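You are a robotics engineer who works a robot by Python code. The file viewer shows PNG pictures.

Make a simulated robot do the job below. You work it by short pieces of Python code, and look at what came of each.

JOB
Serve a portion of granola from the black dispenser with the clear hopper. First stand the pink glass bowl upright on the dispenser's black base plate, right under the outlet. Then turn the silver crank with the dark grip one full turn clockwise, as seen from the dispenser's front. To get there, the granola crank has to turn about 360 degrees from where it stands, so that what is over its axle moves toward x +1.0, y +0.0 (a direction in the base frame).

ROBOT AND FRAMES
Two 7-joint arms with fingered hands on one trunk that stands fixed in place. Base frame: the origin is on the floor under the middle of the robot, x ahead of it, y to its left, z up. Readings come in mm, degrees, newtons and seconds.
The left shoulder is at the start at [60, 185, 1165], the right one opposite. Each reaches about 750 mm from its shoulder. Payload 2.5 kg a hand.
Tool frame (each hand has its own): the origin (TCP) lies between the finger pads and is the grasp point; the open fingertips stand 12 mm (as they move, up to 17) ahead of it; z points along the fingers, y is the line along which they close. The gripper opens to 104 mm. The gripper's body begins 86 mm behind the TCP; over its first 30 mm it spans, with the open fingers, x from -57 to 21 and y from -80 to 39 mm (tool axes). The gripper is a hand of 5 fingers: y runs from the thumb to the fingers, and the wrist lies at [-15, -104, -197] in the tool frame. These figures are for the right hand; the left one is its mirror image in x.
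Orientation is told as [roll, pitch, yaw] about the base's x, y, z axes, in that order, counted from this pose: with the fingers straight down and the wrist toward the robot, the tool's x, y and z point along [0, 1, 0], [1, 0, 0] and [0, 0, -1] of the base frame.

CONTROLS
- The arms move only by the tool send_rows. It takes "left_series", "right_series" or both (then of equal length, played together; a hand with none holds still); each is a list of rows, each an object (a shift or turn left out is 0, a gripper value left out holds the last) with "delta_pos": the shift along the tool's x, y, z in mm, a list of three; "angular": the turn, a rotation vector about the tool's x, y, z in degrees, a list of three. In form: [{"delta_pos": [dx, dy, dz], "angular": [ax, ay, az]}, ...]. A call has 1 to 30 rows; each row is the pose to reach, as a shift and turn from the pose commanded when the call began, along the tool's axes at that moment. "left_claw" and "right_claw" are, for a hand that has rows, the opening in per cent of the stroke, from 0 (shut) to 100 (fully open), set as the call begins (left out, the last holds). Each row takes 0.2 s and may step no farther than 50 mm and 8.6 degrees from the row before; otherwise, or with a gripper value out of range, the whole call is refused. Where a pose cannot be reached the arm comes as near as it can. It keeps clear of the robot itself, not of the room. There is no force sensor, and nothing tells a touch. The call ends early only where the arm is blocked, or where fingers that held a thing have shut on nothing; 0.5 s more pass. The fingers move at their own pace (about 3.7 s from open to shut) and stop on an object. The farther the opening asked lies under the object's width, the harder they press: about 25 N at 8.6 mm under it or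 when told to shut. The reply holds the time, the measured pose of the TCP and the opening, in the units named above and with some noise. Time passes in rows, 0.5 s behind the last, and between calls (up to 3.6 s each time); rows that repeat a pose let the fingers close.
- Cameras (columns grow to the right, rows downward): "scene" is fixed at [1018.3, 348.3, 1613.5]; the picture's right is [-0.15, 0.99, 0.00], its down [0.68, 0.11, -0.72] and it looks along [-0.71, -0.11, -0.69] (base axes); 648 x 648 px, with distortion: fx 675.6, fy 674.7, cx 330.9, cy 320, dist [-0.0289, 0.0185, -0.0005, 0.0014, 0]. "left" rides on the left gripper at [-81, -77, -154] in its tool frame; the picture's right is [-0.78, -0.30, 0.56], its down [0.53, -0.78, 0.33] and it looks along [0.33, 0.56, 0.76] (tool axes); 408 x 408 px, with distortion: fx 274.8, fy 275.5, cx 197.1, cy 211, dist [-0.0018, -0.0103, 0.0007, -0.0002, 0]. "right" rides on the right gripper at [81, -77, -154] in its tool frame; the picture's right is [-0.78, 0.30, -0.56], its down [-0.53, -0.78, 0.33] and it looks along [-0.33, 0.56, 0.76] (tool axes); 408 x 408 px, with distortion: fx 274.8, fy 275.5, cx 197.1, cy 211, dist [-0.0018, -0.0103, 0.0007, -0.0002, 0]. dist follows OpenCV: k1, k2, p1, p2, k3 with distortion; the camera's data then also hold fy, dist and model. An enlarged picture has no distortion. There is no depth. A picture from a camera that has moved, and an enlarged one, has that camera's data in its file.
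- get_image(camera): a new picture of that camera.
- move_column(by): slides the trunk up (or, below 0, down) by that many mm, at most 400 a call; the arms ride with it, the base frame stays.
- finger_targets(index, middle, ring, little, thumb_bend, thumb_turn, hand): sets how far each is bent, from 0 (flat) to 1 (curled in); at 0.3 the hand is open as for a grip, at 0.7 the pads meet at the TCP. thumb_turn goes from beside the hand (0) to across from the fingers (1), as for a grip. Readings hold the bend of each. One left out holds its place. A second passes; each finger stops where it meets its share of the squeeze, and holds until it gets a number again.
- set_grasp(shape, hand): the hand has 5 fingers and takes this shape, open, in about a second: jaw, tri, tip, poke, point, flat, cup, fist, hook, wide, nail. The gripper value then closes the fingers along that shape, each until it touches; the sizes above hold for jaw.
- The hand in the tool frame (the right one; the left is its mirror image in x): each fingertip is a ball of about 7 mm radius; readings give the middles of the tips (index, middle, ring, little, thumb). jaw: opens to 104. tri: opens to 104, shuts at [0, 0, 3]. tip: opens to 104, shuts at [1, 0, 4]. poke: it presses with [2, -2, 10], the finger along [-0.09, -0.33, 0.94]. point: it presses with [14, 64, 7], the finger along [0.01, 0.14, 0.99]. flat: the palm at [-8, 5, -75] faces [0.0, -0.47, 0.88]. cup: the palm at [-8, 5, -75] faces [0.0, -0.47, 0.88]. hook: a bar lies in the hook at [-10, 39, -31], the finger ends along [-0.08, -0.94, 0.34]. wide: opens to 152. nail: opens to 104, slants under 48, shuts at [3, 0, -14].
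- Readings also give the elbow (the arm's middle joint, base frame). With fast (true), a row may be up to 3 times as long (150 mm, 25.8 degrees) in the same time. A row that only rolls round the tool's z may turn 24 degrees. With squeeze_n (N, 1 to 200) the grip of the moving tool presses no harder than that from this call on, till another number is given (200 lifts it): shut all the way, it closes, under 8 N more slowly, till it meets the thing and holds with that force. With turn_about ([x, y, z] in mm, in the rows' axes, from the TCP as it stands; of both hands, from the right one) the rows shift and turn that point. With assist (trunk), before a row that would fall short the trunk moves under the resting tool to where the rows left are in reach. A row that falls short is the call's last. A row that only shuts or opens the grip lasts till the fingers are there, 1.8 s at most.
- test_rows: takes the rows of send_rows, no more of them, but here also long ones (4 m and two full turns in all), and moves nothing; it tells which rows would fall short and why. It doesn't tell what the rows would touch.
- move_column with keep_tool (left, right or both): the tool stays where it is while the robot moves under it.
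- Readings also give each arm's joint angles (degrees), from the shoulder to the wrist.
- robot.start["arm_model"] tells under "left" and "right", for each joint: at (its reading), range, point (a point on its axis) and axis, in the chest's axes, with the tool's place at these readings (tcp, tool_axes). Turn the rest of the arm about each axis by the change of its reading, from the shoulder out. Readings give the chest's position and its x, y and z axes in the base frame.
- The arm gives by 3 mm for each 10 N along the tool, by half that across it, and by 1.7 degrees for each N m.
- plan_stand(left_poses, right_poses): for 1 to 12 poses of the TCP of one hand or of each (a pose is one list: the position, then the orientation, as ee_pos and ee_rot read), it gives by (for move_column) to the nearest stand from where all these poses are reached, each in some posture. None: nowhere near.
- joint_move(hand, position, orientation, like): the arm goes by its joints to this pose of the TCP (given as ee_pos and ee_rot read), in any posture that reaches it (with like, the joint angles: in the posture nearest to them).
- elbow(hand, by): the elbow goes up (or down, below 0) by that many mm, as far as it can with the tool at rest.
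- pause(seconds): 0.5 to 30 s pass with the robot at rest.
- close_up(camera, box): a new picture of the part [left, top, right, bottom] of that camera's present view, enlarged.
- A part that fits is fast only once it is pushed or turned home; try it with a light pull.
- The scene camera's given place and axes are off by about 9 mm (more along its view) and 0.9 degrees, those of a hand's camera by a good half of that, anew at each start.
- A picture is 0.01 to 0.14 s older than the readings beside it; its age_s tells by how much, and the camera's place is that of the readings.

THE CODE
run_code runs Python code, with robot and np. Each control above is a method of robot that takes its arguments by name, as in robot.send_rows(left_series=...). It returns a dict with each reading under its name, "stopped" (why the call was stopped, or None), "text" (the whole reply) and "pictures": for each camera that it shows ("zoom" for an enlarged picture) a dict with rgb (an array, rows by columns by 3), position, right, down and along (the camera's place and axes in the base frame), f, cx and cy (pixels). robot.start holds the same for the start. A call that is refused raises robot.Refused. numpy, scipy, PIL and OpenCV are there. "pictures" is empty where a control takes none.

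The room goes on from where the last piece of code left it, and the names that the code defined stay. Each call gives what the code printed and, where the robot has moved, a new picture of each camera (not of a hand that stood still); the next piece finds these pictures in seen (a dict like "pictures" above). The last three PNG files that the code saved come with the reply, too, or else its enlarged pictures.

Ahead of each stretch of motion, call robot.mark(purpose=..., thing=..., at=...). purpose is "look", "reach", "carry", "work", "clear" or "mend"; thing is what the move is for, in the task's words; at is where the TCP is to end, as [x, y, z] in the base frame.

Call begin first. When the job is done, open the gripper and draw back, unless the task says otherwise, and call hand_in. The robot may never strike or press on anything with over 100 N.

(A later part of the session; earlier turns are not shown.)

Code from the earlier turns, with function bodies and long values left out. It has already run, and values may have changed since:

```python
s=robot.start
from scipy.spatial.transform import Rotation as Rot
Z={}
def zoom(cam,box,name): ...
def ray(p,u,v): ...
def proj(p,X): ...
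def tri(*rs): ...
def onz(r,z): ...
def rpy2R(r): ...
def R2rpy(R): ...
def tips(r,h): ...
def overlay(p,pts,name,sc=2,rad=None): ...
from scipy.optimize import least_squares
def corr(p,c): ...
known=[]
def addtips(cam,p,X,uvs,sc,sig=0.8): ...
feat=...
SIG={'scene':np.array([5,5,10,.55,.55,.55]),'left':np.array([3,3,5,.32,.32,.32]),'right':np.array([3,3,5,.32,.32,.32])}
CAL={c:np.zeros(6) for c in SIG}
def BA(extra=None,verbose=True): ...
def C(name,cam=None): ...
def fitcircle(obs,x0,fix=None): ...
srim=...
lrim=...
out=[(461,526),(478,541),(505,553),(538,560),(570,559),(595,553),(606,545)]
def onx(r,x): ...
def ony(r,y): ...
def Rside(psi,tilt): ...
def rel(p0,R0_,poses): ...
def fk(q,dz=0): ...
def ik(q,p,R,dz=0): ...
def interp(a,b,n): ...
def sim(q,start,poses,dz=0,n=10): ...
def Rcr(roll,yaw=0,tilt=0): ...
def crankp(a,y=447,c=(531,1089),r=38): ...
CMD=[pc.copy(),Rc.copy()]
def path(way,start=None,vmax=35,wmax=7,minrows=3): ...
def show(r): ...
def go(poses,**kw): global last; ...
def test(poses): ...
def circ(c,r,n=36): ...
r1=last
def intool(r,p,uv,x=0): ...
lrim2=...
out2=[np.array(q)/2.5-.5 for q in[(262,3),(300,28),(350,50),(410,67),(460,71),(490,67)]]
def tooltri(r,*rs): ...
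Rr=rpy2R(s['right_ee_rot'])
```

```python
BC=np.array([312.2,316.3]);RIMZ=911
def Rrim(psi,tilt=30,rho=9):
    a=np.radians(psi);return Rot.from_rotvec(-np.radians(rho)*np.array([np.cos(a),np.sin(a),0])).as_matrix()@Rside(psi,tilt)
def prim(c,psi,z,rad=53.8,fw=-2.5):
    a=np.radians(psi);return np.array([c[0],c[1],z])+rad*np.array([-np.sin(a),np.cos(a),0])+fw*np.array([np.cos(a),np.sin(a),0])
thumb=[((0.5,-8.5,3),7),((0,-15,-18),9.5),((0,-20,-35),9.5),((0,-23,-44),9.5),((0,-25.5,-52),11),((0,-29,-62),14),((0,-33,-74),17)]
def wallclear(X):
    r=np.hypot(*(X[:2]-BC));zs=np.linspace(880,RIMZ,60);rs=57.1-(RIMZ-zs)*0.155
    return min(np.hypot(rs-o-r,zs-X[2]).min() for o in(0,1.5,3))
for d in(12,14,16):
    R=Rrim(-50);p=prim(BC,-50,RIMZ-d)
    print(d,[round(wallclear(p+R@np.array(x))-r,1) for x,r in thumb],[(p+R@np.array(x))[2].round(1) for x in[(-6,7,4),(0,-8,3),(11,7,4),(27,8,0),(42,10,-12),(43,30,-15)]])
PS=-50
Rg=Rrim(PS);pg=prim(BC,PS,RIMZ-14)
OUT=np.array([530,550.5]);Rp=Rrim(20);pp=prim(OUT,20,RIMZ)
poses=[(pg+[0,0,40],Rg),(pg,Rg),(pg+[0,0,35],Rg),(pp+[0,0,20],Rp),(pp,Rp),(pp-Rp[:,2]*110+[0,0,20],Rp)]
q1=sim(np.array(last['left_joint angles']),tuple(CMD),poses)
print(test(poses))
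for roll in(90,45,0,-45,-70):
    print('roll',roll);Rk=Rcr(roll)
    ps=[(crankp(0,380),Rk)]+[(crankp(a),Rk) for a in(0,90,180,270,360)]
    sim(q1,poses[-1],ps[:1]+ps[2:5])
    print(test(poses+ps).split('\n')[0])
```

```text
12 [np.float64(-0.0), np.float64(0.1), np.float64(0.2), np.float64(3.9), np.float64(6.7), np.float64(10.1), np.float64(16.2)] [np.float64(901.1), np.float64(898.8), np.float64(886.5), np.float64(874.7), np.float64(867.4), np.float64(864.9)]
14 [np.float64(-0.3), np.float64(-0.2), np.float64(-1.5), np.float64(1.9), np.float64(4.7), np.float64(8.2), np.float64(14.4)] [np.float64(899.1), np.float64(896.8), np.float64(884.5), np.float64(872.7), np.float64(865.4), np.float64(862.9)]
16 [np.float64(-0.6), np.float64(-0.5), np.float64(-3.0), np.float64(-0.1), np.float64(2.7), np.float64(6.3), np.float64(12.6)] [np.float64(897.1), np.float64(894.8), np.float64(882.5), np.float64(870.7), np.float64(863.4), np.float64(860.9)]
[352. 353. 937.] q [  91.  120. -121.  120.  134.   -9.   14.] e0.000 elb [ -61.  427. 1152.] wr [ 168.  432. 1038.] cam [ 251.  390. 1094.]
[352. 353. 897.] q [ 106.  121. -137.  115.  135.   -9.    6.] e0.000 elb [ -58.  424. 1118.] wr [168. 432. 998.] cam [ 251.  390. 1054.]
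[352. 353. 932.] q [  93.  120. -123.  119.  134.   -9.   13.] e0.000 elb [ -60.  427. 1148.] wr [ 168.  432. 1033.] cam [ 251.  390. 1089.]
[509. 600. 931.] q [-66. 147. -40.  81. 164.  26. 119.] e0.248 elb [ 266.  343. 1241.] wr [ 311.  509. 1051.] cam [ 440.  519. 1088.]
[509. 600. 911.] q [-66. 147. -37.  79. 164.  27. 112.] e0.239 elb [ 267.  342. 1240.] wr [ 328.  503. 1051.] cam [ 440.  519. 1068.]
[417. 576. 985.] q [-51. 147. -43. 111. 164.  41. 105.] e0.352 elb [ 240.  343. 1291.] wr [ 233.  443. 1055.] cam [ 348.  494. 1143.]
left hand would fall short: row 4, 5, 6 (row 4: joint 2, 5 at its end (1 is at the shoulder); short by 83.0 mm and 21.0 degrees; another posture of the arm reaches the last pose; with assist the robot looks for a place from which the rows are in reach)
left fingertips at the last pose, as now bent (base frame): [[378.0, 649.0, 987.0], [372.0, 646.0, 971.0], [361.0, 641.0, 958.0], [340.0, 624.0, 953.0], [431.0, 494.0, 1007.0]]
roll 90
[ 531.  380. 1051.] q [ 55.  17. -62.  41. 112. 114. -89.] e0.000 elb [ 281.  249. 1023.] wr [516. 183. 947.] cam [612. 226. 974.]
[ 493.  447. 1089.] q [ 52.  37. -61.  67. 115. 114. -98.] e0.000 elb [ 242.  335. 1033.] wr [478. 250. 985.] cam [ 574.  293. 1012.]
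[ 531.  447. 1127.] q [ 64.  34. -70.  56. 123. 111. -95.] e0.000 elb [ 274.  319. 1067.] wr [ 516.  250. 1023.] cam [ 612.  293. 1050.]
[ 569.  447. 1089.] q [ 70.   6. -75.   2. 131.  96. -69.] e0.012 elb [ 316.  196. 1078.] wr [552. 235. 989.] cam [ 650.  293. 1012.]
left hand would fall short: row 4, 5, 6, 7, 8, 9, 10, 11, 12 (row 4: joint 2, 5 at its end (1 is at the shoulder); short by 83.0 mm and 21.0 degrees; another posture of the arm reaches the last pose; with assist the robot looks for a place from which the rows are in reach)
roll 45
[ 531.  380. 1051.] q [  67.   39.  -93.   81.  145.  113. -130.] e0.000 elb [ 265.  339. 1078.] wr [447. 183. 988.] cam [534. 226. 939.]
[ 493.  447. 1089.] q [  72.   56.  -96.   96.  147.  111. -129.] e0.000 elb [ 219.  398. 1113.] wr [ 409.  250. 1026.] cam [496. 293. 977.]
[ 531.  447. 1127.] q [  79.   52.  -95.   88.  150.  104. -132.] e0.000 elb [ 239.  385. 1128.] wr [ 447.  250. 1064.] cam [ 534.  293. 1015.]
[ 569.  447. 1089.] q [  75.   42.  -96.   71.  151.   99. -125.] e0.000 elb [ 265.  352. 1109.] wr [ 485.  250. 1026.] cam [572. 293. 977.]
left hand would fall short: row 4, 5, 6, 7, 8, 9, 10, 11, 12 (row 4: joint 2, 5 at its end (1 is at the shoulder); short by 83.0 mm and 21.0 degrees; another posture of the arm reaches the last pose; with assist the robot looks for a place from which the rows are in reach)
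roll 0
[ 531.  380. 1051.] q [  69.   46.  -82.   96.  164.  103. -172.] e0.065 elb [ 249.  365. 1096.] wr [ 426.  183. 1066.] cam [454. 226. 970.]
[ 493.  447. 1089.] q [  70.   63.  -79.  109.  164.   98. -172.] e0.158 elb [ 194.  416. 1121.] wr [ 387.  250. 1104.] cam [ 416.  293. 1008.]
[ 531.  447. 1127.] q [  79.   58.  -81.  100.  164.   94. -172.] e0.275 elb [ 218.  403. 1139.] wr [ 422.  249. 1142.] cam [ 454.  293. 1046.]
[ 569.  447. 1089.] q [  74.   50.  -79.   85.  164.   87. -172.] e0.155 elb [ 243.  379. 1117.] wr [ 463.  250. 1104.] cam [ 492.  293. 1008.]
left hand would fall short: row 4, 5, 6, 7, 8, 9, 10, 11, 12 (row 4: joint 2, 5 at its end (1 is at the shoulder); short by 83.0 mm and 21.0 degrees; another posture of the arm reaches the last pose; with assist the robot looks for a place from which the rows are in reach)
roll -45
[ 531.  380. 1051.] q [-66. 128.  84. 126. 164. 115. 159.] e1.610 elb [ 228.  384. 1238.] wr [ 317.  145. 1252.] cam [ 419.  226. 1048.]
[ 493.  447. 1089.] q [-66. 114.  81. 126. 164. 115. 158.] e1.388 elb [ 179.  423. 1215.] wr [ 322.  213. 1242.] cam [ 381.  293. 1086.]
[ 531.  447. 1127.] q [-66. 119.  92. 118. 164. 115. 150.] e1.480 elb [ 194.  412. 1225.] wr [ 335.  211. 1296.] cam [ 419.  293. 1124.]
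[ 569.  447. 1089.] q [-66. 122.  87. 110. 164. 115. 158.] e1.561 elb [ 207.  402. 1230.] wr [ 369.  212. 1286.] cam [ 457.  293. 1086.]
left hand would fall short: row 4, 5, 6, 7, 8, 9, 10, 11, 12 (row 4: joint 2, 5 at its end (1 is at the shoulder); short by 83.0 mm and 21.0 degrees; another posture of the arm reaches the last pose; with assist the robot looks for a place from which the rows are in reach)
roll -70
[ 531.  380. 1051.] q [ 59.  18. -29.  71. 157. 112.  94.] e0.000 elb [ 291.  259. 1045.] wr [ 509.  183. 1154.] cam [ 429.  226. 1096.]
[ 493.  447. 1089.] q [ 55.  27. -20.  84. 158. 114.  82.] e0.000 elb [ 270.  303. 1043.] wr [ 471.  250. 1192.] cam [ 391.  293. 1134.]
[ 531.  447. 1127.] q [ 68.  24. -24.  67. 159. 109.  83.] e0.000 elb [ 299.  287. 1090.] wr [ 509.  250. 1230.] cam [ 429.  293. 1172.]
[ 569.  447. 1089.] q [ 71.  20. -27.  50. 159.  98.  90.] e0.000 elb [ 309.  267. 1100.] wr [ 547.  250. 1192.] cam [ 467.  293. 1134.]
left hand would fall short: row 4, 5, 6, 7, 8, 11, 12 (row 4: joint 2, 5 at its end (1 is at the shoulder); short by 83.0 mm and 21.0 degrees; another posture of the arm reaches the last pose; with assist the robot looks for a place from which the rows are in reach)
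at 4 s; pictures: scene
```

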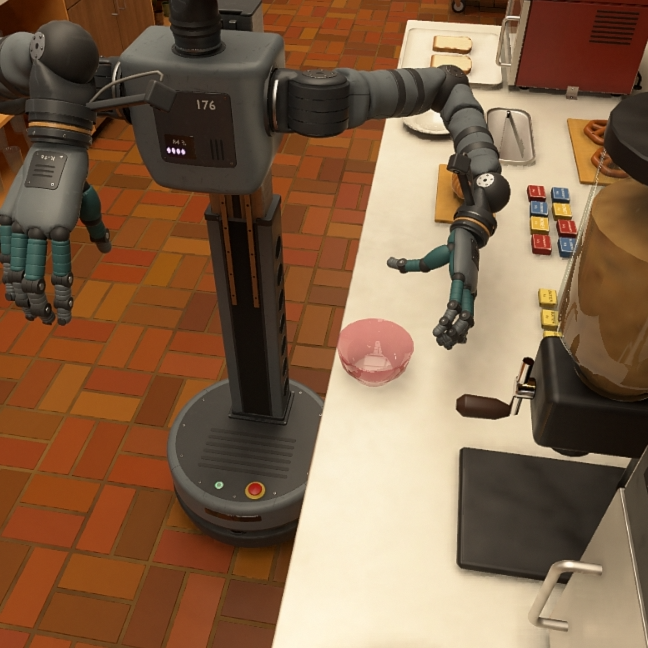

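```python
def swivel(pts):
    S,E,W=pts[1],pts[3],pts[5];n=(W-S)/np.linalg.norm(W-S)
    dn=np.array([0,0,-1.]);dn-=n*(dn@n);dn/=np.linalg.norm(dn);lf=np.cross(n,dn)
    e=E-S;return np.degrees(np.arctan2(e@lf,e@dn))
def iks(q0,p,R,sw,dz=0):
    def f(q):
        pp,RR,pts,_=fk(q,dz)
        return np.r_[(p-pp),Rot.from_matrix(R@RR.T).as_rotvec()*300,(swivel(pts)-sw)*3]
    o=least_squares(f,q0,method='lm');return o.x,o.cost
wrap=lambda a:(a+180)%360-180
qg=np.array([93,120,-123,119,134,-9,13.])
car=[poses[2]]+interp(poses[2],poses[3],6)
for sw in(30,45,60,75,90,105):
    q=qg.copy();print('sw',sw)
    for p,R in car:
        q,c=iks(q,p,R,sw);print('  ',wrap(q).round(0),round(c,1),fk(q)[2][3].round(0))
print(swivel(fk(qg)[2]),swivel(fk(np.array(last['left_joint angles']))[2]))
```

```text
sw 30
   [ 160.  161. -126.  119.   74.  -74.   36.] 0.0 [-13. 287. 925.]
   [ 162.  159. -128.  117.   64.  -66.   45.] 0.0 [ -5. 296. 927.]
   [ 165.  156. -132.  114.   51.  -60.   58.] 0.0 [  9. 307. 929.]
   [ 169.  153. -138.  110.   36.  -56.   74.] 0.0 [ 30. 320. 933.]
   [ 176.  149. -145.  103.   19.  -55.   90.] 0.0 [ 59. 334. 939.]
   [-175.  145. -154.   93.    5.  -57.  106.] 0.0 [ 97. 347. 952.]
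   [-162.  142. -164.   78.   -8.  -58.  120.] 0.0 [144. 356. 973.]
sw 45
   [ 150.  154. -130.  119.   79.  -61.   39.] 0.0 [-48. 319. 956.]
   [ 152.  151. -132.  117.   68.  -55.   52.] 0.0 [-38. 328. 957.]
   [ 155.  148. -136.  114.   53.  -50.   68.] 0.0 [-21. 341. 959.]
   [ 160.  144. -142.  110.   36.  -49.   87.] 0.0 [  3. 355. 962.]
   [ 168.  139. -150.  103.   20.  -51.  105.] 0.0 [ 36. 369. 968.]
   [ 180.  135. -161.   93.    7.  -55.  120.] 0.0 [ 78. 380. 978.]
   [-164.  133. -174.   78.   -2.  -59.  132.] 0.0 [129. 384. 996.]
sw 60
   [ 139.  145. -132.  119.   85.  -48.   41.] 0.0 [-72. 351. 996.]
   [ 141.  143. -134.  117.   71.  -42.   58.] 0.0 [-60. 360. 997.]
   [ 144.  139. -139.  114.   53.  -40.   79.] 0.0 [-41. 373. 999.]
   [ 151.  134. -145.  110.   34.  -42.  101.] 0.0 [ -14.  387. 1001.]
   [ 161.  129. -154.  103.   19.  -47.  120.] 0.0 [  22.  400. 1005.]
   [ 175.  125. -168.   93.    9.  -54.  133.] 0.0 [  67.  408. 1012.]
   [-164.  124.  174.   78.    4.  -59.  143.] 0.0 [ 121.  408. 1025.]
sw 75
   [ 127.  137. -133.  119.   92.  -35.   42.] 0.0 [ -82.  381. 1043.]
   [ 129.  134. -135.  117.   73.  -30.   65.] 0.0 [ -69.  390. 1044.]
   [ 133.  129. -139.  114.   48.  -30.   94.] 0.0 [ -49.  402. 1044.]
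   [ 140.  124. -146.  110.   28.  -35.  119.] 0.0 [ -20.  415. 1046.]
   [ 152.  119. -157.  103.   17.  -44.  136.] 0.0 [  19.  426. 1048.]
   [ 173.  115. -176.   93.   11.  -52.  147.] 0.0 [  65.  431. 1052.]
   [-159.  115.  158.   78.    9.  -58.  154.] 0.0 [ 120.  427. 1059.]
sw 90
   [ 113.  128. -131.  119.  102.  -22.   39.] 0.0 [ -79.  406. 1093.]
   [ 115.  125. -132.  117.   71.  -17.   75.] 0.0 [ -65.  414. 1094.]
   [ 118.  120. -135.  114.   35.  -21.  116.] 0.0 [ -44.  425. 1094.]
   [ 125.  114. -142.  110.   18.  -30.  140.] 0.0 [ -13.  436. 1094.]
   [ 141.  108. -156.  103.   13.  -40.  153.] 0.0 [  26.  444. 1095.]
   [174. 104. 172.  93.  12. -50. 161.] 0.0 [  72.  446. 1095.]
   [-145.  107.  132.   78.   15.  -56.  166.] 0.0 [ 125.  438. 1096.]
sw 105
   [  95.  121. -124.  119.  129.  -10.   17.] 0.0 [ -62.  426. 1144.]
   [  96.  117. -124.  117.   41.   -6.  112.] 0.0 [ -48.  432. 1143.]
   [  97.  112. -125.  114.    6.  -16.  155.] 0.0 [ -26.  441. 1143.]
   [ 101.  106. -128.  110.    4.  -28.  166.] 0.0 [   4.  449. 1142.]
   [ 114.   98. -140.  103.    7.  -38.  172.] 0.0 [  43.  454. 1141.]
   [-154.   94.  129.   93.   13.  -47.  176.] 0.0 [  87.  453. 1138.]
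   [-113.  104.   89.   78.   19.  -53.  177.] 0.0 [ 138.  442. 1132.]
106.35879911368662 92.71917684593555
at 4 s; pictures: none, as the robot has not moved
```

```python
import itertools,time
def bowlpose(c,psi,z,tilt=30,rho=9): return (prim(c,psi,z),Rrim(psi,tilt,rho))
t0=time.time()
for tilt,PS,(fm,pm),PE in itertools.product((32,),(-50,-30,-15),((0.1,0),(0.3,10),(0.5,30),(0.5,-10),(0.7,-40)),(0,10,20)):
    mid=BC+(OUT-BC)*fm
    ps=[bowlpose(BC,PS,938,tilt),bowlpose(BC,PS,898,tilt),bowlpose(BC,PS,925,tilt),bowlpose(mid,pm,932,tilt),bowlpose(OUT,PE,930,tilt),bowlpose(OUT,PE,911,tilt)]
    print(tilt,PS,fm,pm,PE,test(ps).split('\n')[0].replace('left hand would fall short: ','').replace(' (1 is at the shoulder)','')[:100])
print(time.time()-t0)
```

```text
32 -50 0.1 0 0 row 4, 5 (row 4: joint 4, 5 at its end; short by 4.0 mm and 4.0 degrees; another posture of the arm 
32 -50 0.1 0 10 row 4, 5, 6 (row 4: joint 4, 5 at its end; short by 4.0 mm and 4.0 degrees; another posture of the a
32 -50 0.1 0 20 row 4, 5, 6 (row 4: joint 4, 5 at its end; short by 4.0 mm and 4.0 degrees; another posture of the a
32 -50 0.3 10 0 row 4, 5, 6 (row 4: joint 2, 3 at its end; short by 12.0 mm and 10.0 degrees; another posture of the
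32 -50 0.3 10 10 row 4, 5, 6 (row 4: joint 2, 3 at its end; short by 12.0 mm and 10.0 degrees; another posture of the
32 -50 0.3 10 20 row 4, 5, 6 (row 4: joint 2, 3 at its end; short by 12.0 mm and 10.0 degrees; another posture of the
32 -50 0.5 30 0 row 4, 5, 6 (row 4: joint 2, 3 at its end; short by 52.0 mm and 32.0 degrees; another posture of the
32 -50 0.5 30 10 row 4, 5, 6 (row 4: joint 2, 3 at its end; short by 52.0 mm and 32.0 degrees; another posture of the
32 -50 0.5 30 20 row 4, 5, 6 (row 4: joint 2, 3 at its end; short by 52.0 mm and 32.0 degrees; another posture of the
32 -50 0.5 -10 0 every row is in reach
32 -50 0.5 -10 10 row 5, 6 (row 5: joint 2, 5 at its end; short by 50.0 mm and 7.0 degrees; another posture of the arm
32 -50 0.5 -10 20 row 5, 6 (row 5: joint 2, 5 at its end; short by 91.0 mm and 20.0 degrees; another posture of the ar
32 -50 0.7 -40 0 row 4, 5, 6 (row 4: joint 3, 5 at its end; short by 39.0 mm and 2.0 degrees; another posture of the 
32 -50 0.7 -40 10 row 4, 5, 6 (row 4: joint 3, 5 at its end; short by 39.0 mm and 2.0 degrees; another posture of the 
32 -50 0.7 -40 20 row 4, 5, 6 (row 4: joint 3, 5 at its end; short by 39.0 mm and 2.0 degrees; another posture of the 
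32 -30 0.1 0 0 row 4, 5 (row 4: joint 4, 5 at its end; short by 4.0 mm and 4.0 degrees; another posture of the arm 
32 -30 0.1 0 10 row 4, 5, 6 (row 4: joint 4, 5 at its end; short by 4.0 mm and 4.0 degrees; another posture of the a
32 -30 0.1 0 20 row 4, 5, 6 (row 4: joint 4, 5 at its end; short by 4.0 mm and 4.0 degrees; another posture of the a
32 -30 0.3 10 0 row 4, 5, 6 (row 4: joint 5 at its end; short by 30.0 mm and 15.0 degrees; another posture of the ar
32 -30 0.3 10 10 row 4, 5, 6 (row 4: joint 5 at its end; short by 30.0 mm and 15.0 degrees; another posture of the ar
32 -30 0.3 10 20 row 4, 5, 6 (row 4: joint 5 at its end; short by 30.0 mm and 15.0 degrees; another posture of the ar
32 -30 0.5 30 0 row 4, 5 (row 4: joint 5 at its end; short by 77.0 mm and 36.0 degrees; another posture of the arm r
32 -30 0.5 30 10 row 4, 5, 6 (row 4: joint 5 at its end; short by 77.0 mm and 36.0 degrees; another posture of the ar
32 -30 0.5 30 20 row 4, 5, 6 (row 4: joint 5 at its end; short by 77.0 mm and 36.0 degrees; another posture of the ar
32 -30 0.5 -10 0 every row is in reach
32 -30 0.5 -10 10 row 5, 6 (row 5: joint 2, 5 at its end; short by 48.0 mm and 7.0 degrees; another posture of the arm
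32 -30 0.5 -10 20 row 5, 6 (row 5: joint 2, 5 at its end; short by 92.0 mm and 20.0 degrees; another posture of the ar
32 -30 0.7 -40 0 row 4, 5, 6 (row 4: joint 3, 5 at its end; short by 27.0 mm and 1.0 degrees; another posture of the 
32 -30 0.7 -40 10 row 4, 5 (row 4: joint 3, 5 at its end; short by 27.0 mm and 1.0 degrees; another posture of the arm
32 -30 0.7 -40 20 row 4, 5, 6 (row 4: joint 3, 5 at its end; short by 27.0 mm and 1.0 degrees; another posture of the 
32 -15 0.1 0 0 row 4, 5 (row 4: joint 4 at its end; short by 12.0 mm and 8.0 degrees; another posture of the arm re
32 -15 0.1 0 10 row 4, 5, 6 (row 4: joint 4 at its end; short by 12.0 mm and 8.0 degrees; another posture of the arm
32 -15 0.1 0 20 row 4, 5, 6 (row 4: joint 4 at its end; short by 12.0 mm and 8.0 degrees; another posture of the arm
32 -15 0.3 10 0 row 4, 5 (row 4: joint 5 at its end; short by 44.0 mm and 13.0 degrees; another posture of the arm r
32 -15 0.3 10 10 row 4, 5, 6 (row 4: joint 5 at its end; short by 44.0 mm and 13.0 degrees; another posture of the ar
32 -15 0.3 10 20 row 4, 5, 6 (row 4: joint 5 at its end; short by 44.0 mm and 13.0 degrees; another posture of the ar
32 -15 0.5 30 0 row 4, 5, 6 (row 4: joint 4, 5 at its end; short by 96.0 mm and 33.0 degrees; another posture of the
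32 -15 0.5 30 10 row 4, 5, 6 (row 4: joint 4, 5 at its end; short by 96.0 mm and 33.0 degrees; another posture of the
32 -15 0.5 30 20 row 4, 5, 6 (row 4: joint 4, 5 at its end; short by 96.0 mm and 33.0 degrees; another posture of the
32 -15 0.5 -10 0 row 6 (row 6: joint 1, 5 at its end; short by 3.0 mm and 0.0 degrees; another posture of the arm rea
32 -15 0.5 -10 10 row 5, 6 (row 5: joint 2, 5 at its end; short by 50.0 mm and 7.0 degrees; another posture of the arm
32 -15 0.5 -10 20 row 5, 6 (row 5: joint 2, 5 at its end; short by 91.0 mm and 20.0 degrees; another posture of the ar
32 -15 0.7 -40 0 every row is in reach
32 -15 0.7 -40 10 row 5, 6 (row 5: joint 1, 2, 5 at its end; short by 7.0 mm and 5.0 degrees; another posture of the a
32 -15 0.7 -40 20 row 5, 6 (row 5: joint 1, 2, 5 at its end; short by 20.0 mm and 17.0 degrees; another posture of the
19.4331533908844
at 4 s; pictures: scene
```

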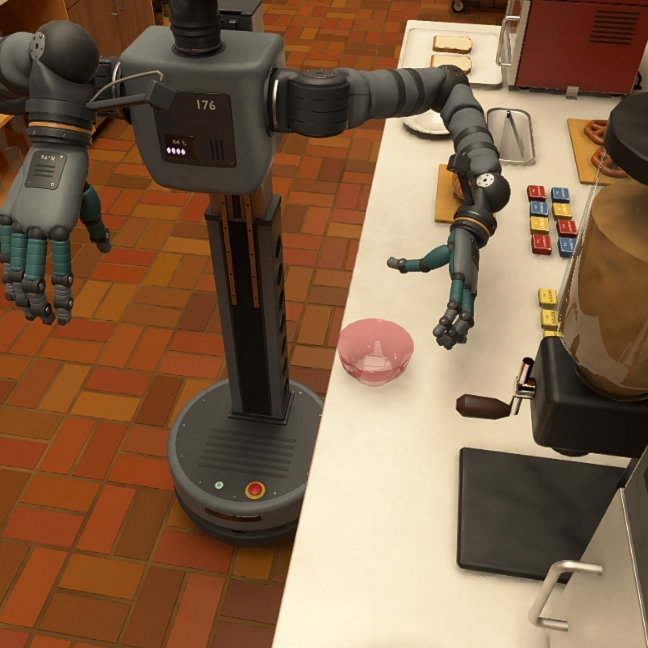

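```python
def pinch(c,chi,z,pitch=16,rad=53.3):
    a=np.radians(chi);h=np.array([np.cos(a),np.sin(a),0]);R=rpy2R([0,-pitch,chi])
    return (np.array([c[0],c[1],z])-rad*h-R[:,0]*1.0,R)
print(pinch(BC,0,896)[1].round(2))
for cs,ce in((-25,10),(-35,10),(-45,20)):
    poses=[pinch(BC,cs,945),pinch(BC,cs,896),pinch(BC,cs,928),pinch(OUT,ce,922),pinch(OUT,ce,909),pinch(OUT-[15,0],ce,942),pinch(OUT-[100,20],ce,955)]
    print('----',cs,ce);q1=sim(np.array(last['left_joint angles']),tuple(CMD),poses)
    print(test(poses).split('\n')[0])
    for roll in(60,30,0):
        print('roll',roll);Rk=Rcr(roll)
        ps=[(crankp(0,380),Rk)]+[(crankp(a),Rk) for a in(0,90,180,270,360)]
        if cs==-35: sim(q1,poses[-1],ps[:5])
        print(test(poses+ps).split('\n')[0])
```

```text
[[ 0.    0.96  0.28]
 [ 1.    0.    0.  ]
 [ 0.    0.28 -0.96]]
---- -25 10
[263. 338. 945.] q [ 101.  138. -109.  132.  110.  -43.  -45.] e0.000 elb [-123.  380. 1123.] wr [ 130.  417. 1106.] cam [ 124.  314. 1072.]
[263. 338. 896.] q [ 104.  137. -122.  128.  107.  -38.  -52.] e0.000 elb [-118.  381. 1109.] wr [ 130.  417. 1057.] cam [ 124.  314. 1023.]
[263. 338. 928.] q [ 102.  138. -113.  131.  109.  -41.  -47.] e0.000 elb [-122.  380. 1118.] wr [ 130.  417. 1089.] cam [ 124.  314. 1055.]
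[478. 540. 922.] q [ 106.   87. -125.   75.  104.  -19.   -9.] e0.000 elb [  91.  454. 1162.] wr [ 323.  528. 1083.] cam [ 377.  440. 1049.]
[478. 540. 909.] q [ 103.   86. -126.   74.  108.  -16.  -12.] e0.000 elb [  96.  453. 1162.] wr [ 323.  528. 1070.] cam [ 377.  440. 1036.]
[463. 540. 942.] q [ 110.   92. -122.   80.   96.  -25.   -5.] e0.000 elb [  69.  455. 1157.] wr [ 308.  528. 1103.] cam [ 362.  440. 1069.]
[378. 520. 955.] q [ 111.  114. -112.  101.   83.  -35.   -2.] e0.000 elb [ -24.  440. 1126.] wr [ 223.  508. 1116.] cam [ 277.  420. 1082.]
every row is in reach
roll 60
every row is in reach
roll 30
every row is in reach
roll 0
every row is in reach
---- -35 10
[268. 346. 945.] q [ 110.  134. -111.  124.  116.  -56.  -55.] e0.000 elb [-100.  394. 1101.] wr [ 150.  447. 1106.] cam [ 126.  347. 1072.]
[268. 346. 896.] q [ 112.  134. -122.  120.  114.  -50.  -63.] e0.000 elb [ -98.  392. 1089.] wr [ 150.  447. 1057.] cam [ 126.  347. 1023.]
[268. 346. 928.] q [ 110.  134. -115.  123.  116.  -54.  -58.] e0.000 elb [-100.  393. 1097.] wr [ 150.  447. 1089.] cam [ 126.  347. 1055.]
[478. 540. 922.] q [ 110.   87. -130.   75.  104.  -18.   -9.] e0.000 elb [  91.  454. 1163.] wr [ 323.  528. 1083.] cam [ 377.  440. 1049.]
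[478. 540. 909.] q [ 107.   86. -130.   74.  109.  -15.  -13.] e0.000 elb [  97.  453. 1163.] wr [ 323.  528. 1070.] cam [ 377.  440. 1036.]
[463. 540. 942.] q [ 115.   93. -127.   80.   95.  -25.   -5.] e0.000 elb [  68.  455. 1156.] wr [ 308.  528. 1103.] cam [ 362.  440. 1069.]
[378. 520. 955.] q [ 116.  115. -115.  101.   81.  -38.   -3.] e0.000 elb [ -23.  438. 1115.] wr [ 223.  508. 1116.] cam [ 277.  420. 1082.]
every row is in reach
roll 60
[ 531.  380. 1051.] q [  93.   19. -147.   71.   20. -115.   98.] e0.183 elb [ 319.  262. 1161.] wr [467. 175. 972.] cam [563. 226. 944.]
[ 531.  447. 1051.] q [  92.   29. -147.   69.   12. -115.   98.] e0.018 elb [ 302.  306. 1156.] wr [466. 250. 968.] cam [563. 293. 944.]
[ 493.  447. 1089.] q [ 102.   37. -147.   88.    7. -115.   95.] e0.207 elb [ 281.  339. 1194.] wr [ 428.  245. 1007.] cam [525. 293. 982.]
[ 531.  447. 1127.] q [ 105.   34. -147.   80.    8. -115.   90.] e0.018 elb [ 287.  326. 1210.] wr [ 466.  250. 1044.] cam [ 563.  293. 1020.]
[ 569.  447. 1089.] q [  94.   25. -147.   59.   13. -107.   93.] e0.000 elb [ 309.  291. 1167.] wr [ 504.  250. 1006.] cam [601. 293. 982.]
every row is in reach
roll 30
[ 531.  380. 1051.] q [  96.   33. -134.   89.    5. -114.   62.] e0.000 elb [ 293.  321. 1175.] wr [ 433.  183. 1012.] cam [505. 226. 942.]
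[ 531.  447. 1051.] q [  97.   43. -136.   87.   -1. -106.   63.] e0.000 elb [ 268.  357. 1175.] wr [ 433.  250. 1012.] cam [505. 293. 942.]
[ 493.  447. 1089.] q [ 105.   51. -137.  102.   -4. -111.   58.] e0.000 elb [ 238.  386. 1199.] wr [ 395.  250. 1050.] cam [467. 293. 980.]
[ 531.  447. 1127.] q [ 109.   47. -136.   94.    0. -104.   54.] e0.000 elb [ 249.  372. 1217.] wr [ 433.  250. 1088.] cam [ 505.  293. 1018.]
[ 569.  447. 1089.] q [ 100.   39. -135.   78.    3.  -98.   59.] e0.000 elb [ 278.  342. 1190.] wr [ 471.  250. 1050.] cam [543. 293. 980.]
every row is in reach
roll 0
[ 531.  380. 1051.] q [ 101.   39. -128.   96.   14. -103.   32.] e0.000 elb [ 277.  344. 1196.] wr [ 427.  183. 1066.] cam [454. 226. 970.]
[ 531.  447. 1051.] q [ 103.   49. -130.   95.    9.  -93.   31.] e0.000 elb [ 247.  378. 1195.] wr [ 427.  250. 1066.] cam [454. 293. 970.]
[ 493.  447. 1089.] q [ 111.   57. -131.  108.    8.  -98.   26.] e0.000 elb [ 214.  403. 1211.] wr [ 389.  250. 1104.] cam [ 416.  293. 1008.]
[ 531.  447. 1127.] q [ 114.   52. -129.   98.   14.  -92.   21.] e0.000 elb [ 229.  387. 1228.] wr [ 427.  250. 1142.] cam [ 454.  293. 1046.]
[ 569.  447. 1089.] q [ 106.   44. -128.   85.   13.  -87.   25.] e0.000 elb [ 260.  362. 1209.] wr [ 465.  250. 1104.] cam [ 492.  293. 1008.]
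every row is in reach
---- -45 20
[274. 353. 945.] q [ 117.  128. -114.  115.  120.  -66.  -64.] e0.000 elb [ -72.  409. 1090.] wr [ 175.  473. 1106.] cam [ 134.  378. 1072.]
[274. 353. 896.] q [ 119.  128. -125.  111.  119.  -61.  -71.] e0.000 elb [ -71.  407. 1081.] wr [ 175.  473. 1057.] cam [ 134.  378. 1023.]
[274. 353. 928.] q [ 117.  128. -117.  114.  120.  -64.  -66.] e0.000 elb [ -72.  408. 1087.] wr [ 175.  473. 1089.] cam [ 134.  378. 1055.]
[480. 531. 922.] q [ 110.   87. -128.   84.   60.  -23.   41.] e0.000 elb [  90.  454. 1163.] wr [ 330.  492. 1083.] cam [ 399.  415. 1049.]
[480. 531. 909.] q [ 107.   86. -129.   83.   56.  -20.   45.] e0.000 elb [  95.  453. 1163.] wr [ 330.  492. 1070.] cam [ 399.  415. 1036.]
[465. 531. 942.] q [ 114.   93. -126.   88.   62.  -29.   34.] e0.000 elb [  67.  455. 1156.] wr [ 315.  492. 1103.] cam [ 384.  415. 1069.]
[380. 511. 955.] q [ 115.  115. -116.  109.   59.  -41.   26.] e0.000 elb [ -24.  438. 1117.] wr [ 230.  472. 1116.] cam [ 299.  395. 1082.]
every row is in reach
roll 60
every row is in reach
roll 30
every row is in reach
roll 0
every row is in reach
at 4 s; pictures: scene
```

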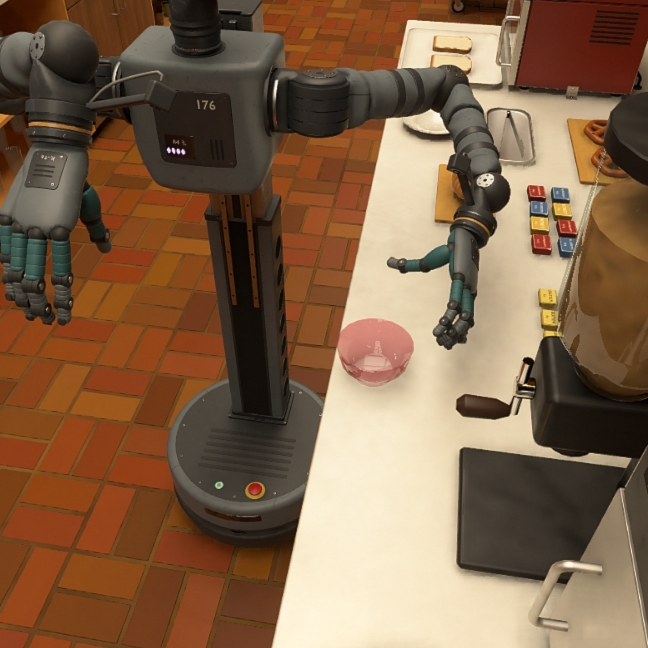

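```python
CS=-25
ps=path([pinch(BC,CS,938)]);t=test(ps);print(len(ps),t)
if t.startswith('every'):
    robot.mark(purpose='reach',thing='pink glass bowl',at=pinch(BC,CS,896)[0].tolist())
    show(robot.set_grasp(shape='tri',hand='left'))
    r=go(ps,left_claw=35)
    zoom('scene',[320,240,480,400],'s_3');overlay(C('s_3'),tips(r,'left'),'s_3',sc=1.5,rad=7)
    zoom('left',[120,130,340,350],'l_3');overlay(C('l_3'),circ([*BC,911],57.1)+list(tips(r,'left')),'l_3',sc=2.5)
```

```text
13 every row is in reach
left fingertips at the last pose, as now bent (base frame): [[327.0, 300.0, 976.0], [336.0, 315.0, 974.0], [343.0, 330.0, 978.0], [339.0, 352.0, 994.0], [186.0, 373.0, 930.0]]
stopped None
time 5.3
left_ee_pos [290.1, 354.1, 980.6]
left_ee_rot [-59.9, -0.1, 28.2]
left_opening 101.4
left_bend [0.3, 0.3, 0.93, 0.91, 0.29, 0.98]
left_fingertips [[-8.9, 59.7, 2.9], [9.6, 60.6, 4.1], [26.2, -6.9, -51.8], [36.9, -6.4, -54.9], [-0.1, -60.3, 0.9]]
left_joint angles [100.6, 138.5, -114.9, 120.7, 138.6, -35.7, -5.1]
left_elbow [-125.1, 376.5, 1121.8]
chest position [3.1, 3.0, 1164.2]
stopped None
time 8.3
left_ee_pos [263.9, 337.9, 938.2]
left_ee_rot [0.2, -15.9, -25.2]
left_opening 36.8
left_bend [0.56, 0.56, 0.95, 0.96, 0.55, 1.0]
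left_fingertips [[-7.9, 25.6, 3.2], [8.4, 24.6, 3.8], [24.0, -6.7, -55.7], [35.7, -9.0, -62.1], [-0.2, -26.2, 3.0]]
left_joint angles [100.7, 138.5, -110.0, 132.8, 110.1, -42.3, -45.9]
left_elbow [-123.5, 377.7, 1120.9]
chest position [3.1, 2.9, 1164.2]
cmd [263.5 337.9 938. ] [  0. -16. -25.]
s_3 {'position': array([1018.3,  348.3, 1613.5]), 'right': array([-0.1542,  0.988 ,  0.    ]), 'down': array([ 0.6847,  0.1068, -0.721 ]), 'along': array([-0.7124, -0.1111, -0.693 ]), 'f': 2729.3, 'cx': 44.7, 'cy': 323.7, 'age_s': 0.048, 'rgb': (648, 648, 3)}
l_3 {'position': array([ 122.1,  311.9, 1064.4]), 'right': array([-0.4481, -0.6439, -0.6202]), 'down': array([-0.3647,  0.765 , -0.5308]), 'along': array([ 0.8162, -0.0117, -0.5777]), 'f': 508.2, 'cx': 142.6, 'cy': 150.3, 'age_s': 0.052, 'rgb': (408, 408, 3)}
at 8 s; pictures: scene, left, s_3.png, l_3.png
```

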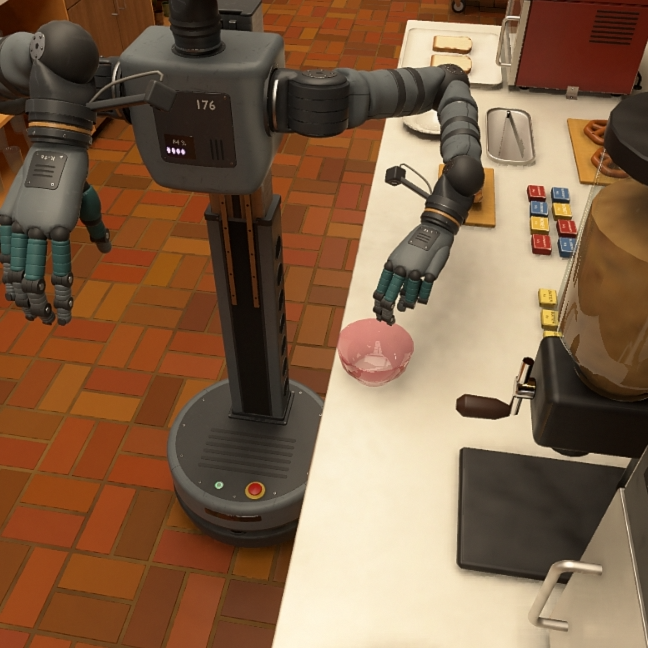

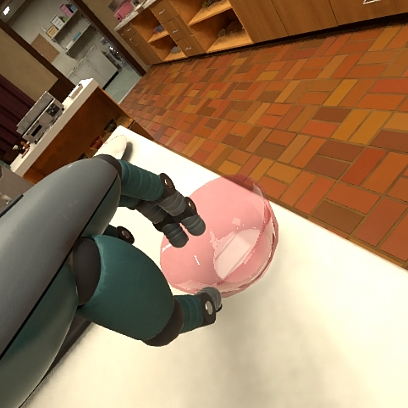

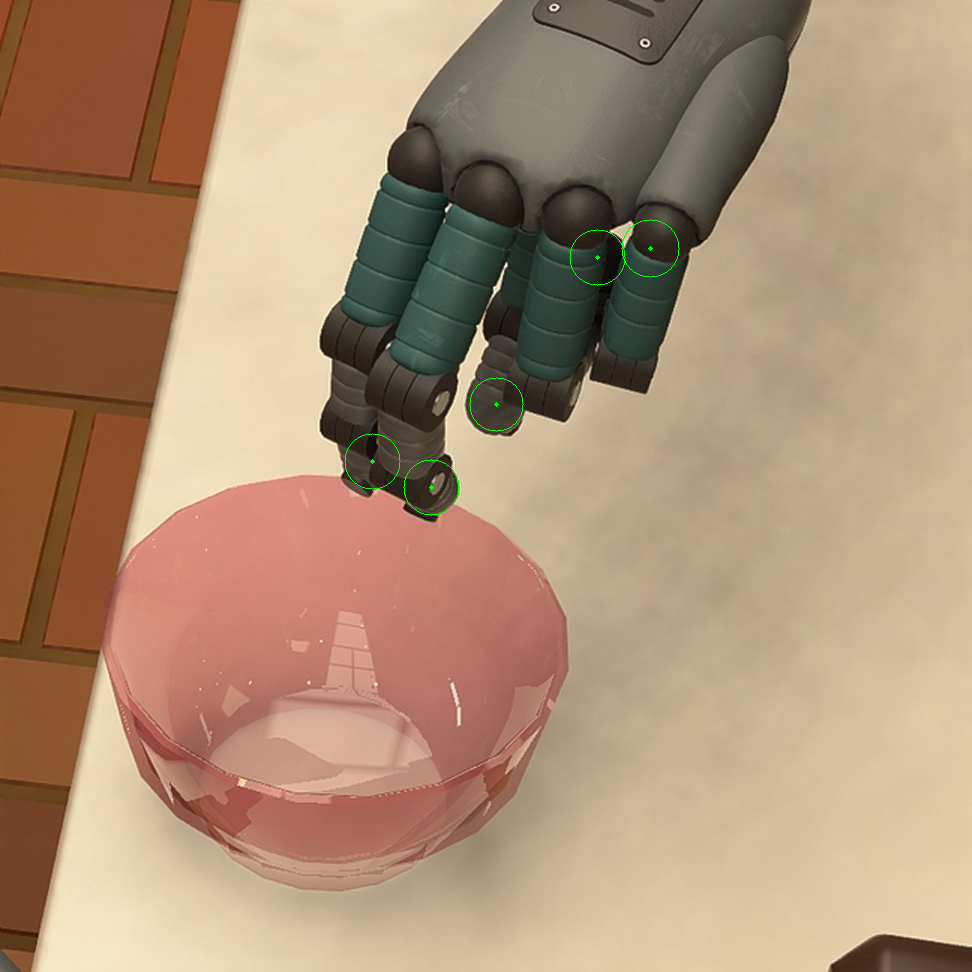

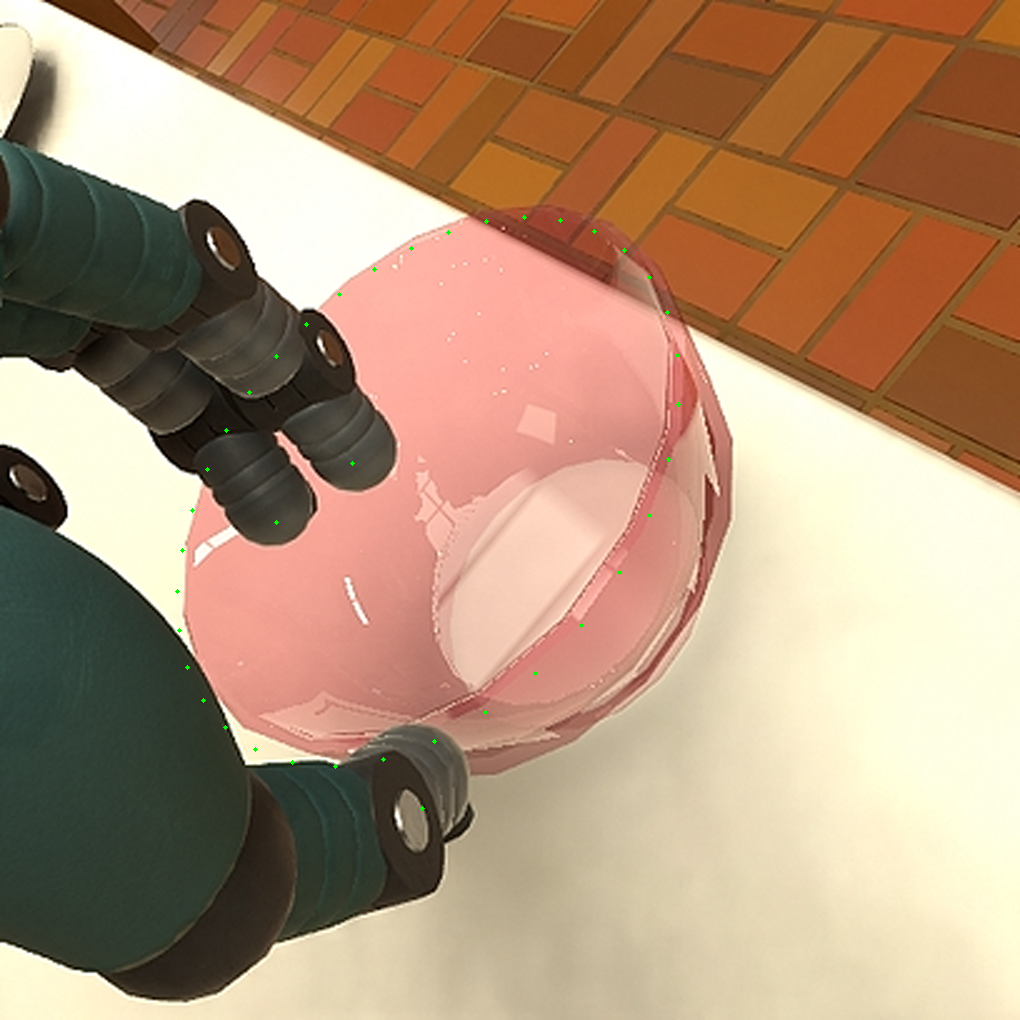

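```python
r2=last
addtips('left',Z['l_3'],tips(r2,'left'),[(354,449),(273,503),None,None,(418,778)],2.5)
addtips('scene',Z['s_3'],tips(r2,'left'),[(368,461),None,None,None,(494,404)],1.5)
lrim3=[np.array(q)/2.5-.5 for q in[(356,270),(414,237),(468,214),(520,205),(566,206),(607,223),(640,256),(667,302),(679,355),(677,417),(657,478),(622,546),(574,612),(515,668),(452,707),(243,720),(205,672),(184,610),(187,548),(207,484)]]
RIMOBS=[('scene',Z['s_bowl'],srim),('left',Z['l_bowl'],lrim),('left',Z['l_b2'],lrim2),('left',Z['l_3'],lrim3)]
CIRC={'rim':(RIMOBS,[312,316,911,57]),'outlet':([('scene',Z['s_crank'],out),('left',Z['l_p2'],out2)],[530,550,1019,29])}
def BA2():
    names=list(feat);cams=list(SIG);cn=list(CIRC);n0=18+3*len(names)
    x0=np.concatenate([CAL[c] for c in cams]+[tri(*[ray(corr(p,CAL[c]),*uv) for c,p,uv in feat[n]])[0] for n in names]+[CIRC[k][1] for k in cn])
    def un(x): return {c:x[6*i:6*i+6] for i,c in enumerate(cams)},{**{n:x[18+3*i:21+3*i] for i,n in enumerate(names)},**{k:x[n0+4*i:n0+4*i+4] for i,k in enumerate(cn)}}
    def f(x):
        C,P=un(x);r=[C[c]/SIG[c] for c in cams]
        for c,p,X,uv,sg in known:
            q=corr(p,C[c]);d=(X-q['position'])@q['along'];r.append((proj(q,X)[0]-uv)*d/q['f']/sg)
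        for n in names:
            for c,p,uv in feat[n]:
                q=corr(p,C[c]);d=(P[n]-q['position'])@q['along'];r.append((proj(q,P[n])[0]-uv)*d/q['f']/(0.5+d*0.001))
        for k in cn:
            for c,p,uvs in CIRC[k][0]:
                q=corr(p,C[c]);cc=P[k]
                for uv in uvs:
                    o,d=ray(q,*uv);X=o+d*(cc[2]-o[2])/d[2];e=X[:2]-cc[:2];rr=np.hypot(*e);e=np.r_[e/rr,0]
                    nn=np.cross(d,[-e[1],e[0],0]);nn/=np.linalg.norm(nn)
                    r.append([(rr-cc[3])*abs(nn@e)/1.0])
        r.append([(P['pl_near'][2]-P['pl_far'][2])/1.0,(P['gtip'][2]-P['groot'][2])/1.0])
        return np.concatenate(r)
    o=least_squares(f,x0,loss='soft_l1');C_,P=un(o.x);CAL.update(C_)
    print('cost',o.cost,len(o.fun)-len(o.x));print(o.fun[18:18+2*len(known)].round(1))
    for c in C_:print(c,C_[c].round(2))
    for n in P:print(n,P[n].round(1))
    return P
P=BA2()
overlay(C('l_3'),circ(P['rim'][:3],P['rim'][3])+list(tips(r2,'left')),'l_3',sc=2.5)
```

```text
cost 44.78151727329381 136
[-0.3  0.6 -0.8  0.4 -0.3  0.3 -1.4  0.2  0.3 -0.2  0.1  0.2 -0.8 -1.8  0.1 -1.5 -0.1 -2.  -0.9 -1.9 -2.  -1.7 -0.8 -3.1  0.4 -0.1 -0.   0.  -0.5 -0.9 -0.2 -0.9 -0.  -1.8 -0.5 -0.3 -0.4 -0.3  1.
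  0.1  0.4  0.5 -1.   1.2  0.2  2.2 -0.2  3.   1.5  0.4  0.9  0.3]
scene [  6.92  -1.49 -15.87   0.8    0.18  -0.39]
left [-1.19 -0.41  4.72 -0.1   0.24 -0.08]
right [ 1.48 -0.85 -9.93  0.11  0.04 -0.04]
pl_near [445.5 456.4 863.3]
pl_far [614.5 457.  863.5]
gtip [ 530.   423.5 1049.5]
groot [ 529.8  481.1 1050.1]
hub [ 530.2  479.6 1088. ]
stub [ 529.5  485.1 1129.1]
handle [ 709.4  553.4 1059.2]
corner [1067.   251.2  844.5]
rim [311.9 315.3 911.1  57. ]
outlet [ 529.8  551.1 1018.3   28.6]
at 8 s; pictures: l_3.png
```

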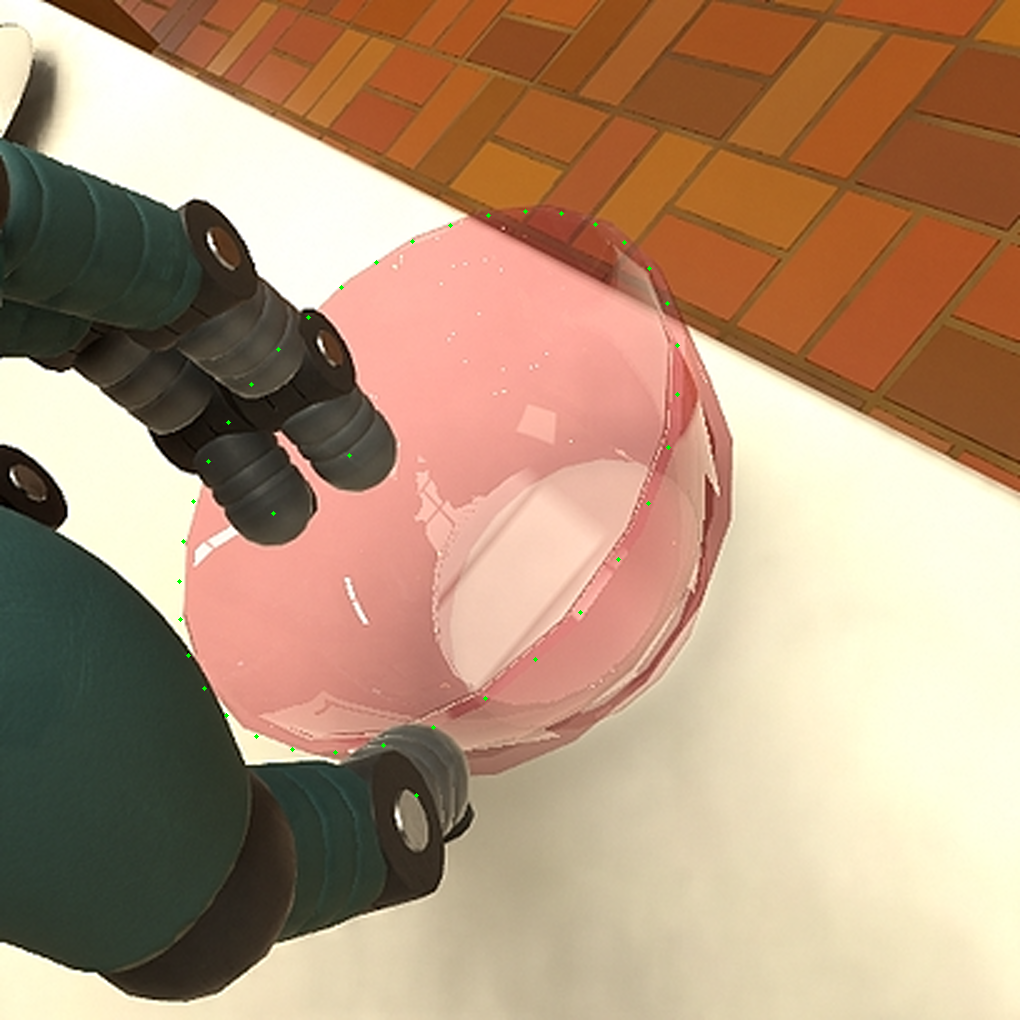

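```python
BC=np.array([312.0,315.2]);OUT=np.array([530,551.])
G=pinch(BC,CS,896,rad=52.8)
r=go(path([G],vmax=20))
r=go([G],left_claw=0,squeeze_n=25)
zoom('scene',[320,260,470,410],'s_4');overlay(C('s_4'),circ([*BC,911],57)+list(tips(r,'left')),'s_4',sc=1.5)
zoom('left',[120,130,340,350],'l_4');overlay(C('l_4'),circ([*BC,911],57)+list(tips(r,'left')),'l_4',sc=2.5)
```

```text
stopped None
time 9.7
left_ee_pos [261.7, 336.1, 897.5]
left_ee_rot [0.1, -15.9, -25.2]
left_opening 36.8
left_bend [0.56, 0.56, 0.95, 0.96, 0.55, 1.0]
left_fingertips [[-7.9, 25.6, 3.2], [8.4, 24.6, 3.8], [24.0, -6.7, -55.7], [35.7, -9.0, -62.1], [-0.2, -26.2, 3.0]]
left_joint angles [100.4, 136.7, -120.5, 129.6, 109.5, -34.7, -53.0]
left_elbow [-119.2, 381.4, 1122.6]
chest position [2.5, 0.9, 1165.4]
cmd [263.7 336.6 896. ] [  0. -16. -25.]
stopped None
time 12.0
left_ee_pos [261.6, 336.5, 897.1]
left_ee_rot [0.1, -15.9, -25.2]
left_opening 3.4
left_bend [0.7, 0.7, 0.98, 0.99, 0.68, 1.0]
left_fingertips [[-6.4, 5.9, 3.2], [8.0, 5.9, 2.9], [24.5, -6.7, -59.9], [35.6, -7.6, -65.7], [0.0, -8.8, 1.7]]
left_joint angles [100.5, 136.7, -120.6, 129.4, 109.7, -34.9, -53.2]
left_elbow [-119.0, 383.6, 1120.4]
chest position [2.4, 0.7, 1165.3]
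cmd [263.7 336.6 896. ] [  0. -16. -25.]
s_4 {'position': array([1018.3,  348.3, 1613.5]), 'right': array([-0.1542,  0.988 ,  0.    ]), 'down': array([ 0.6847,  0.1068, -0.721 ]), 'along': array([-0.7124, -0.1111, -0.693 ]), 'f': 2911.3, 'cx': 47.5, 'cy': 258.9, 'age_s': 0.045, 'rgb': (648, 648, 3)}
l_4 {'position': array([ 121.6,  309.9, 1024.1]), 'right': array([-0.4492, -0.6448, -0.6184]), 'down': array([-0.3659,  0.7643, -0.531 ]), 'along': array([ 0.815 , -0.0122, -0.5794]), 'f': 508.2, 'cx': 142.6, 'cy': 150.3, 'age_s': 0.048, 'rgb': (408, 408, 3)}
at 12 s; pictures: scene, left, s_4.png, l_4.png
```

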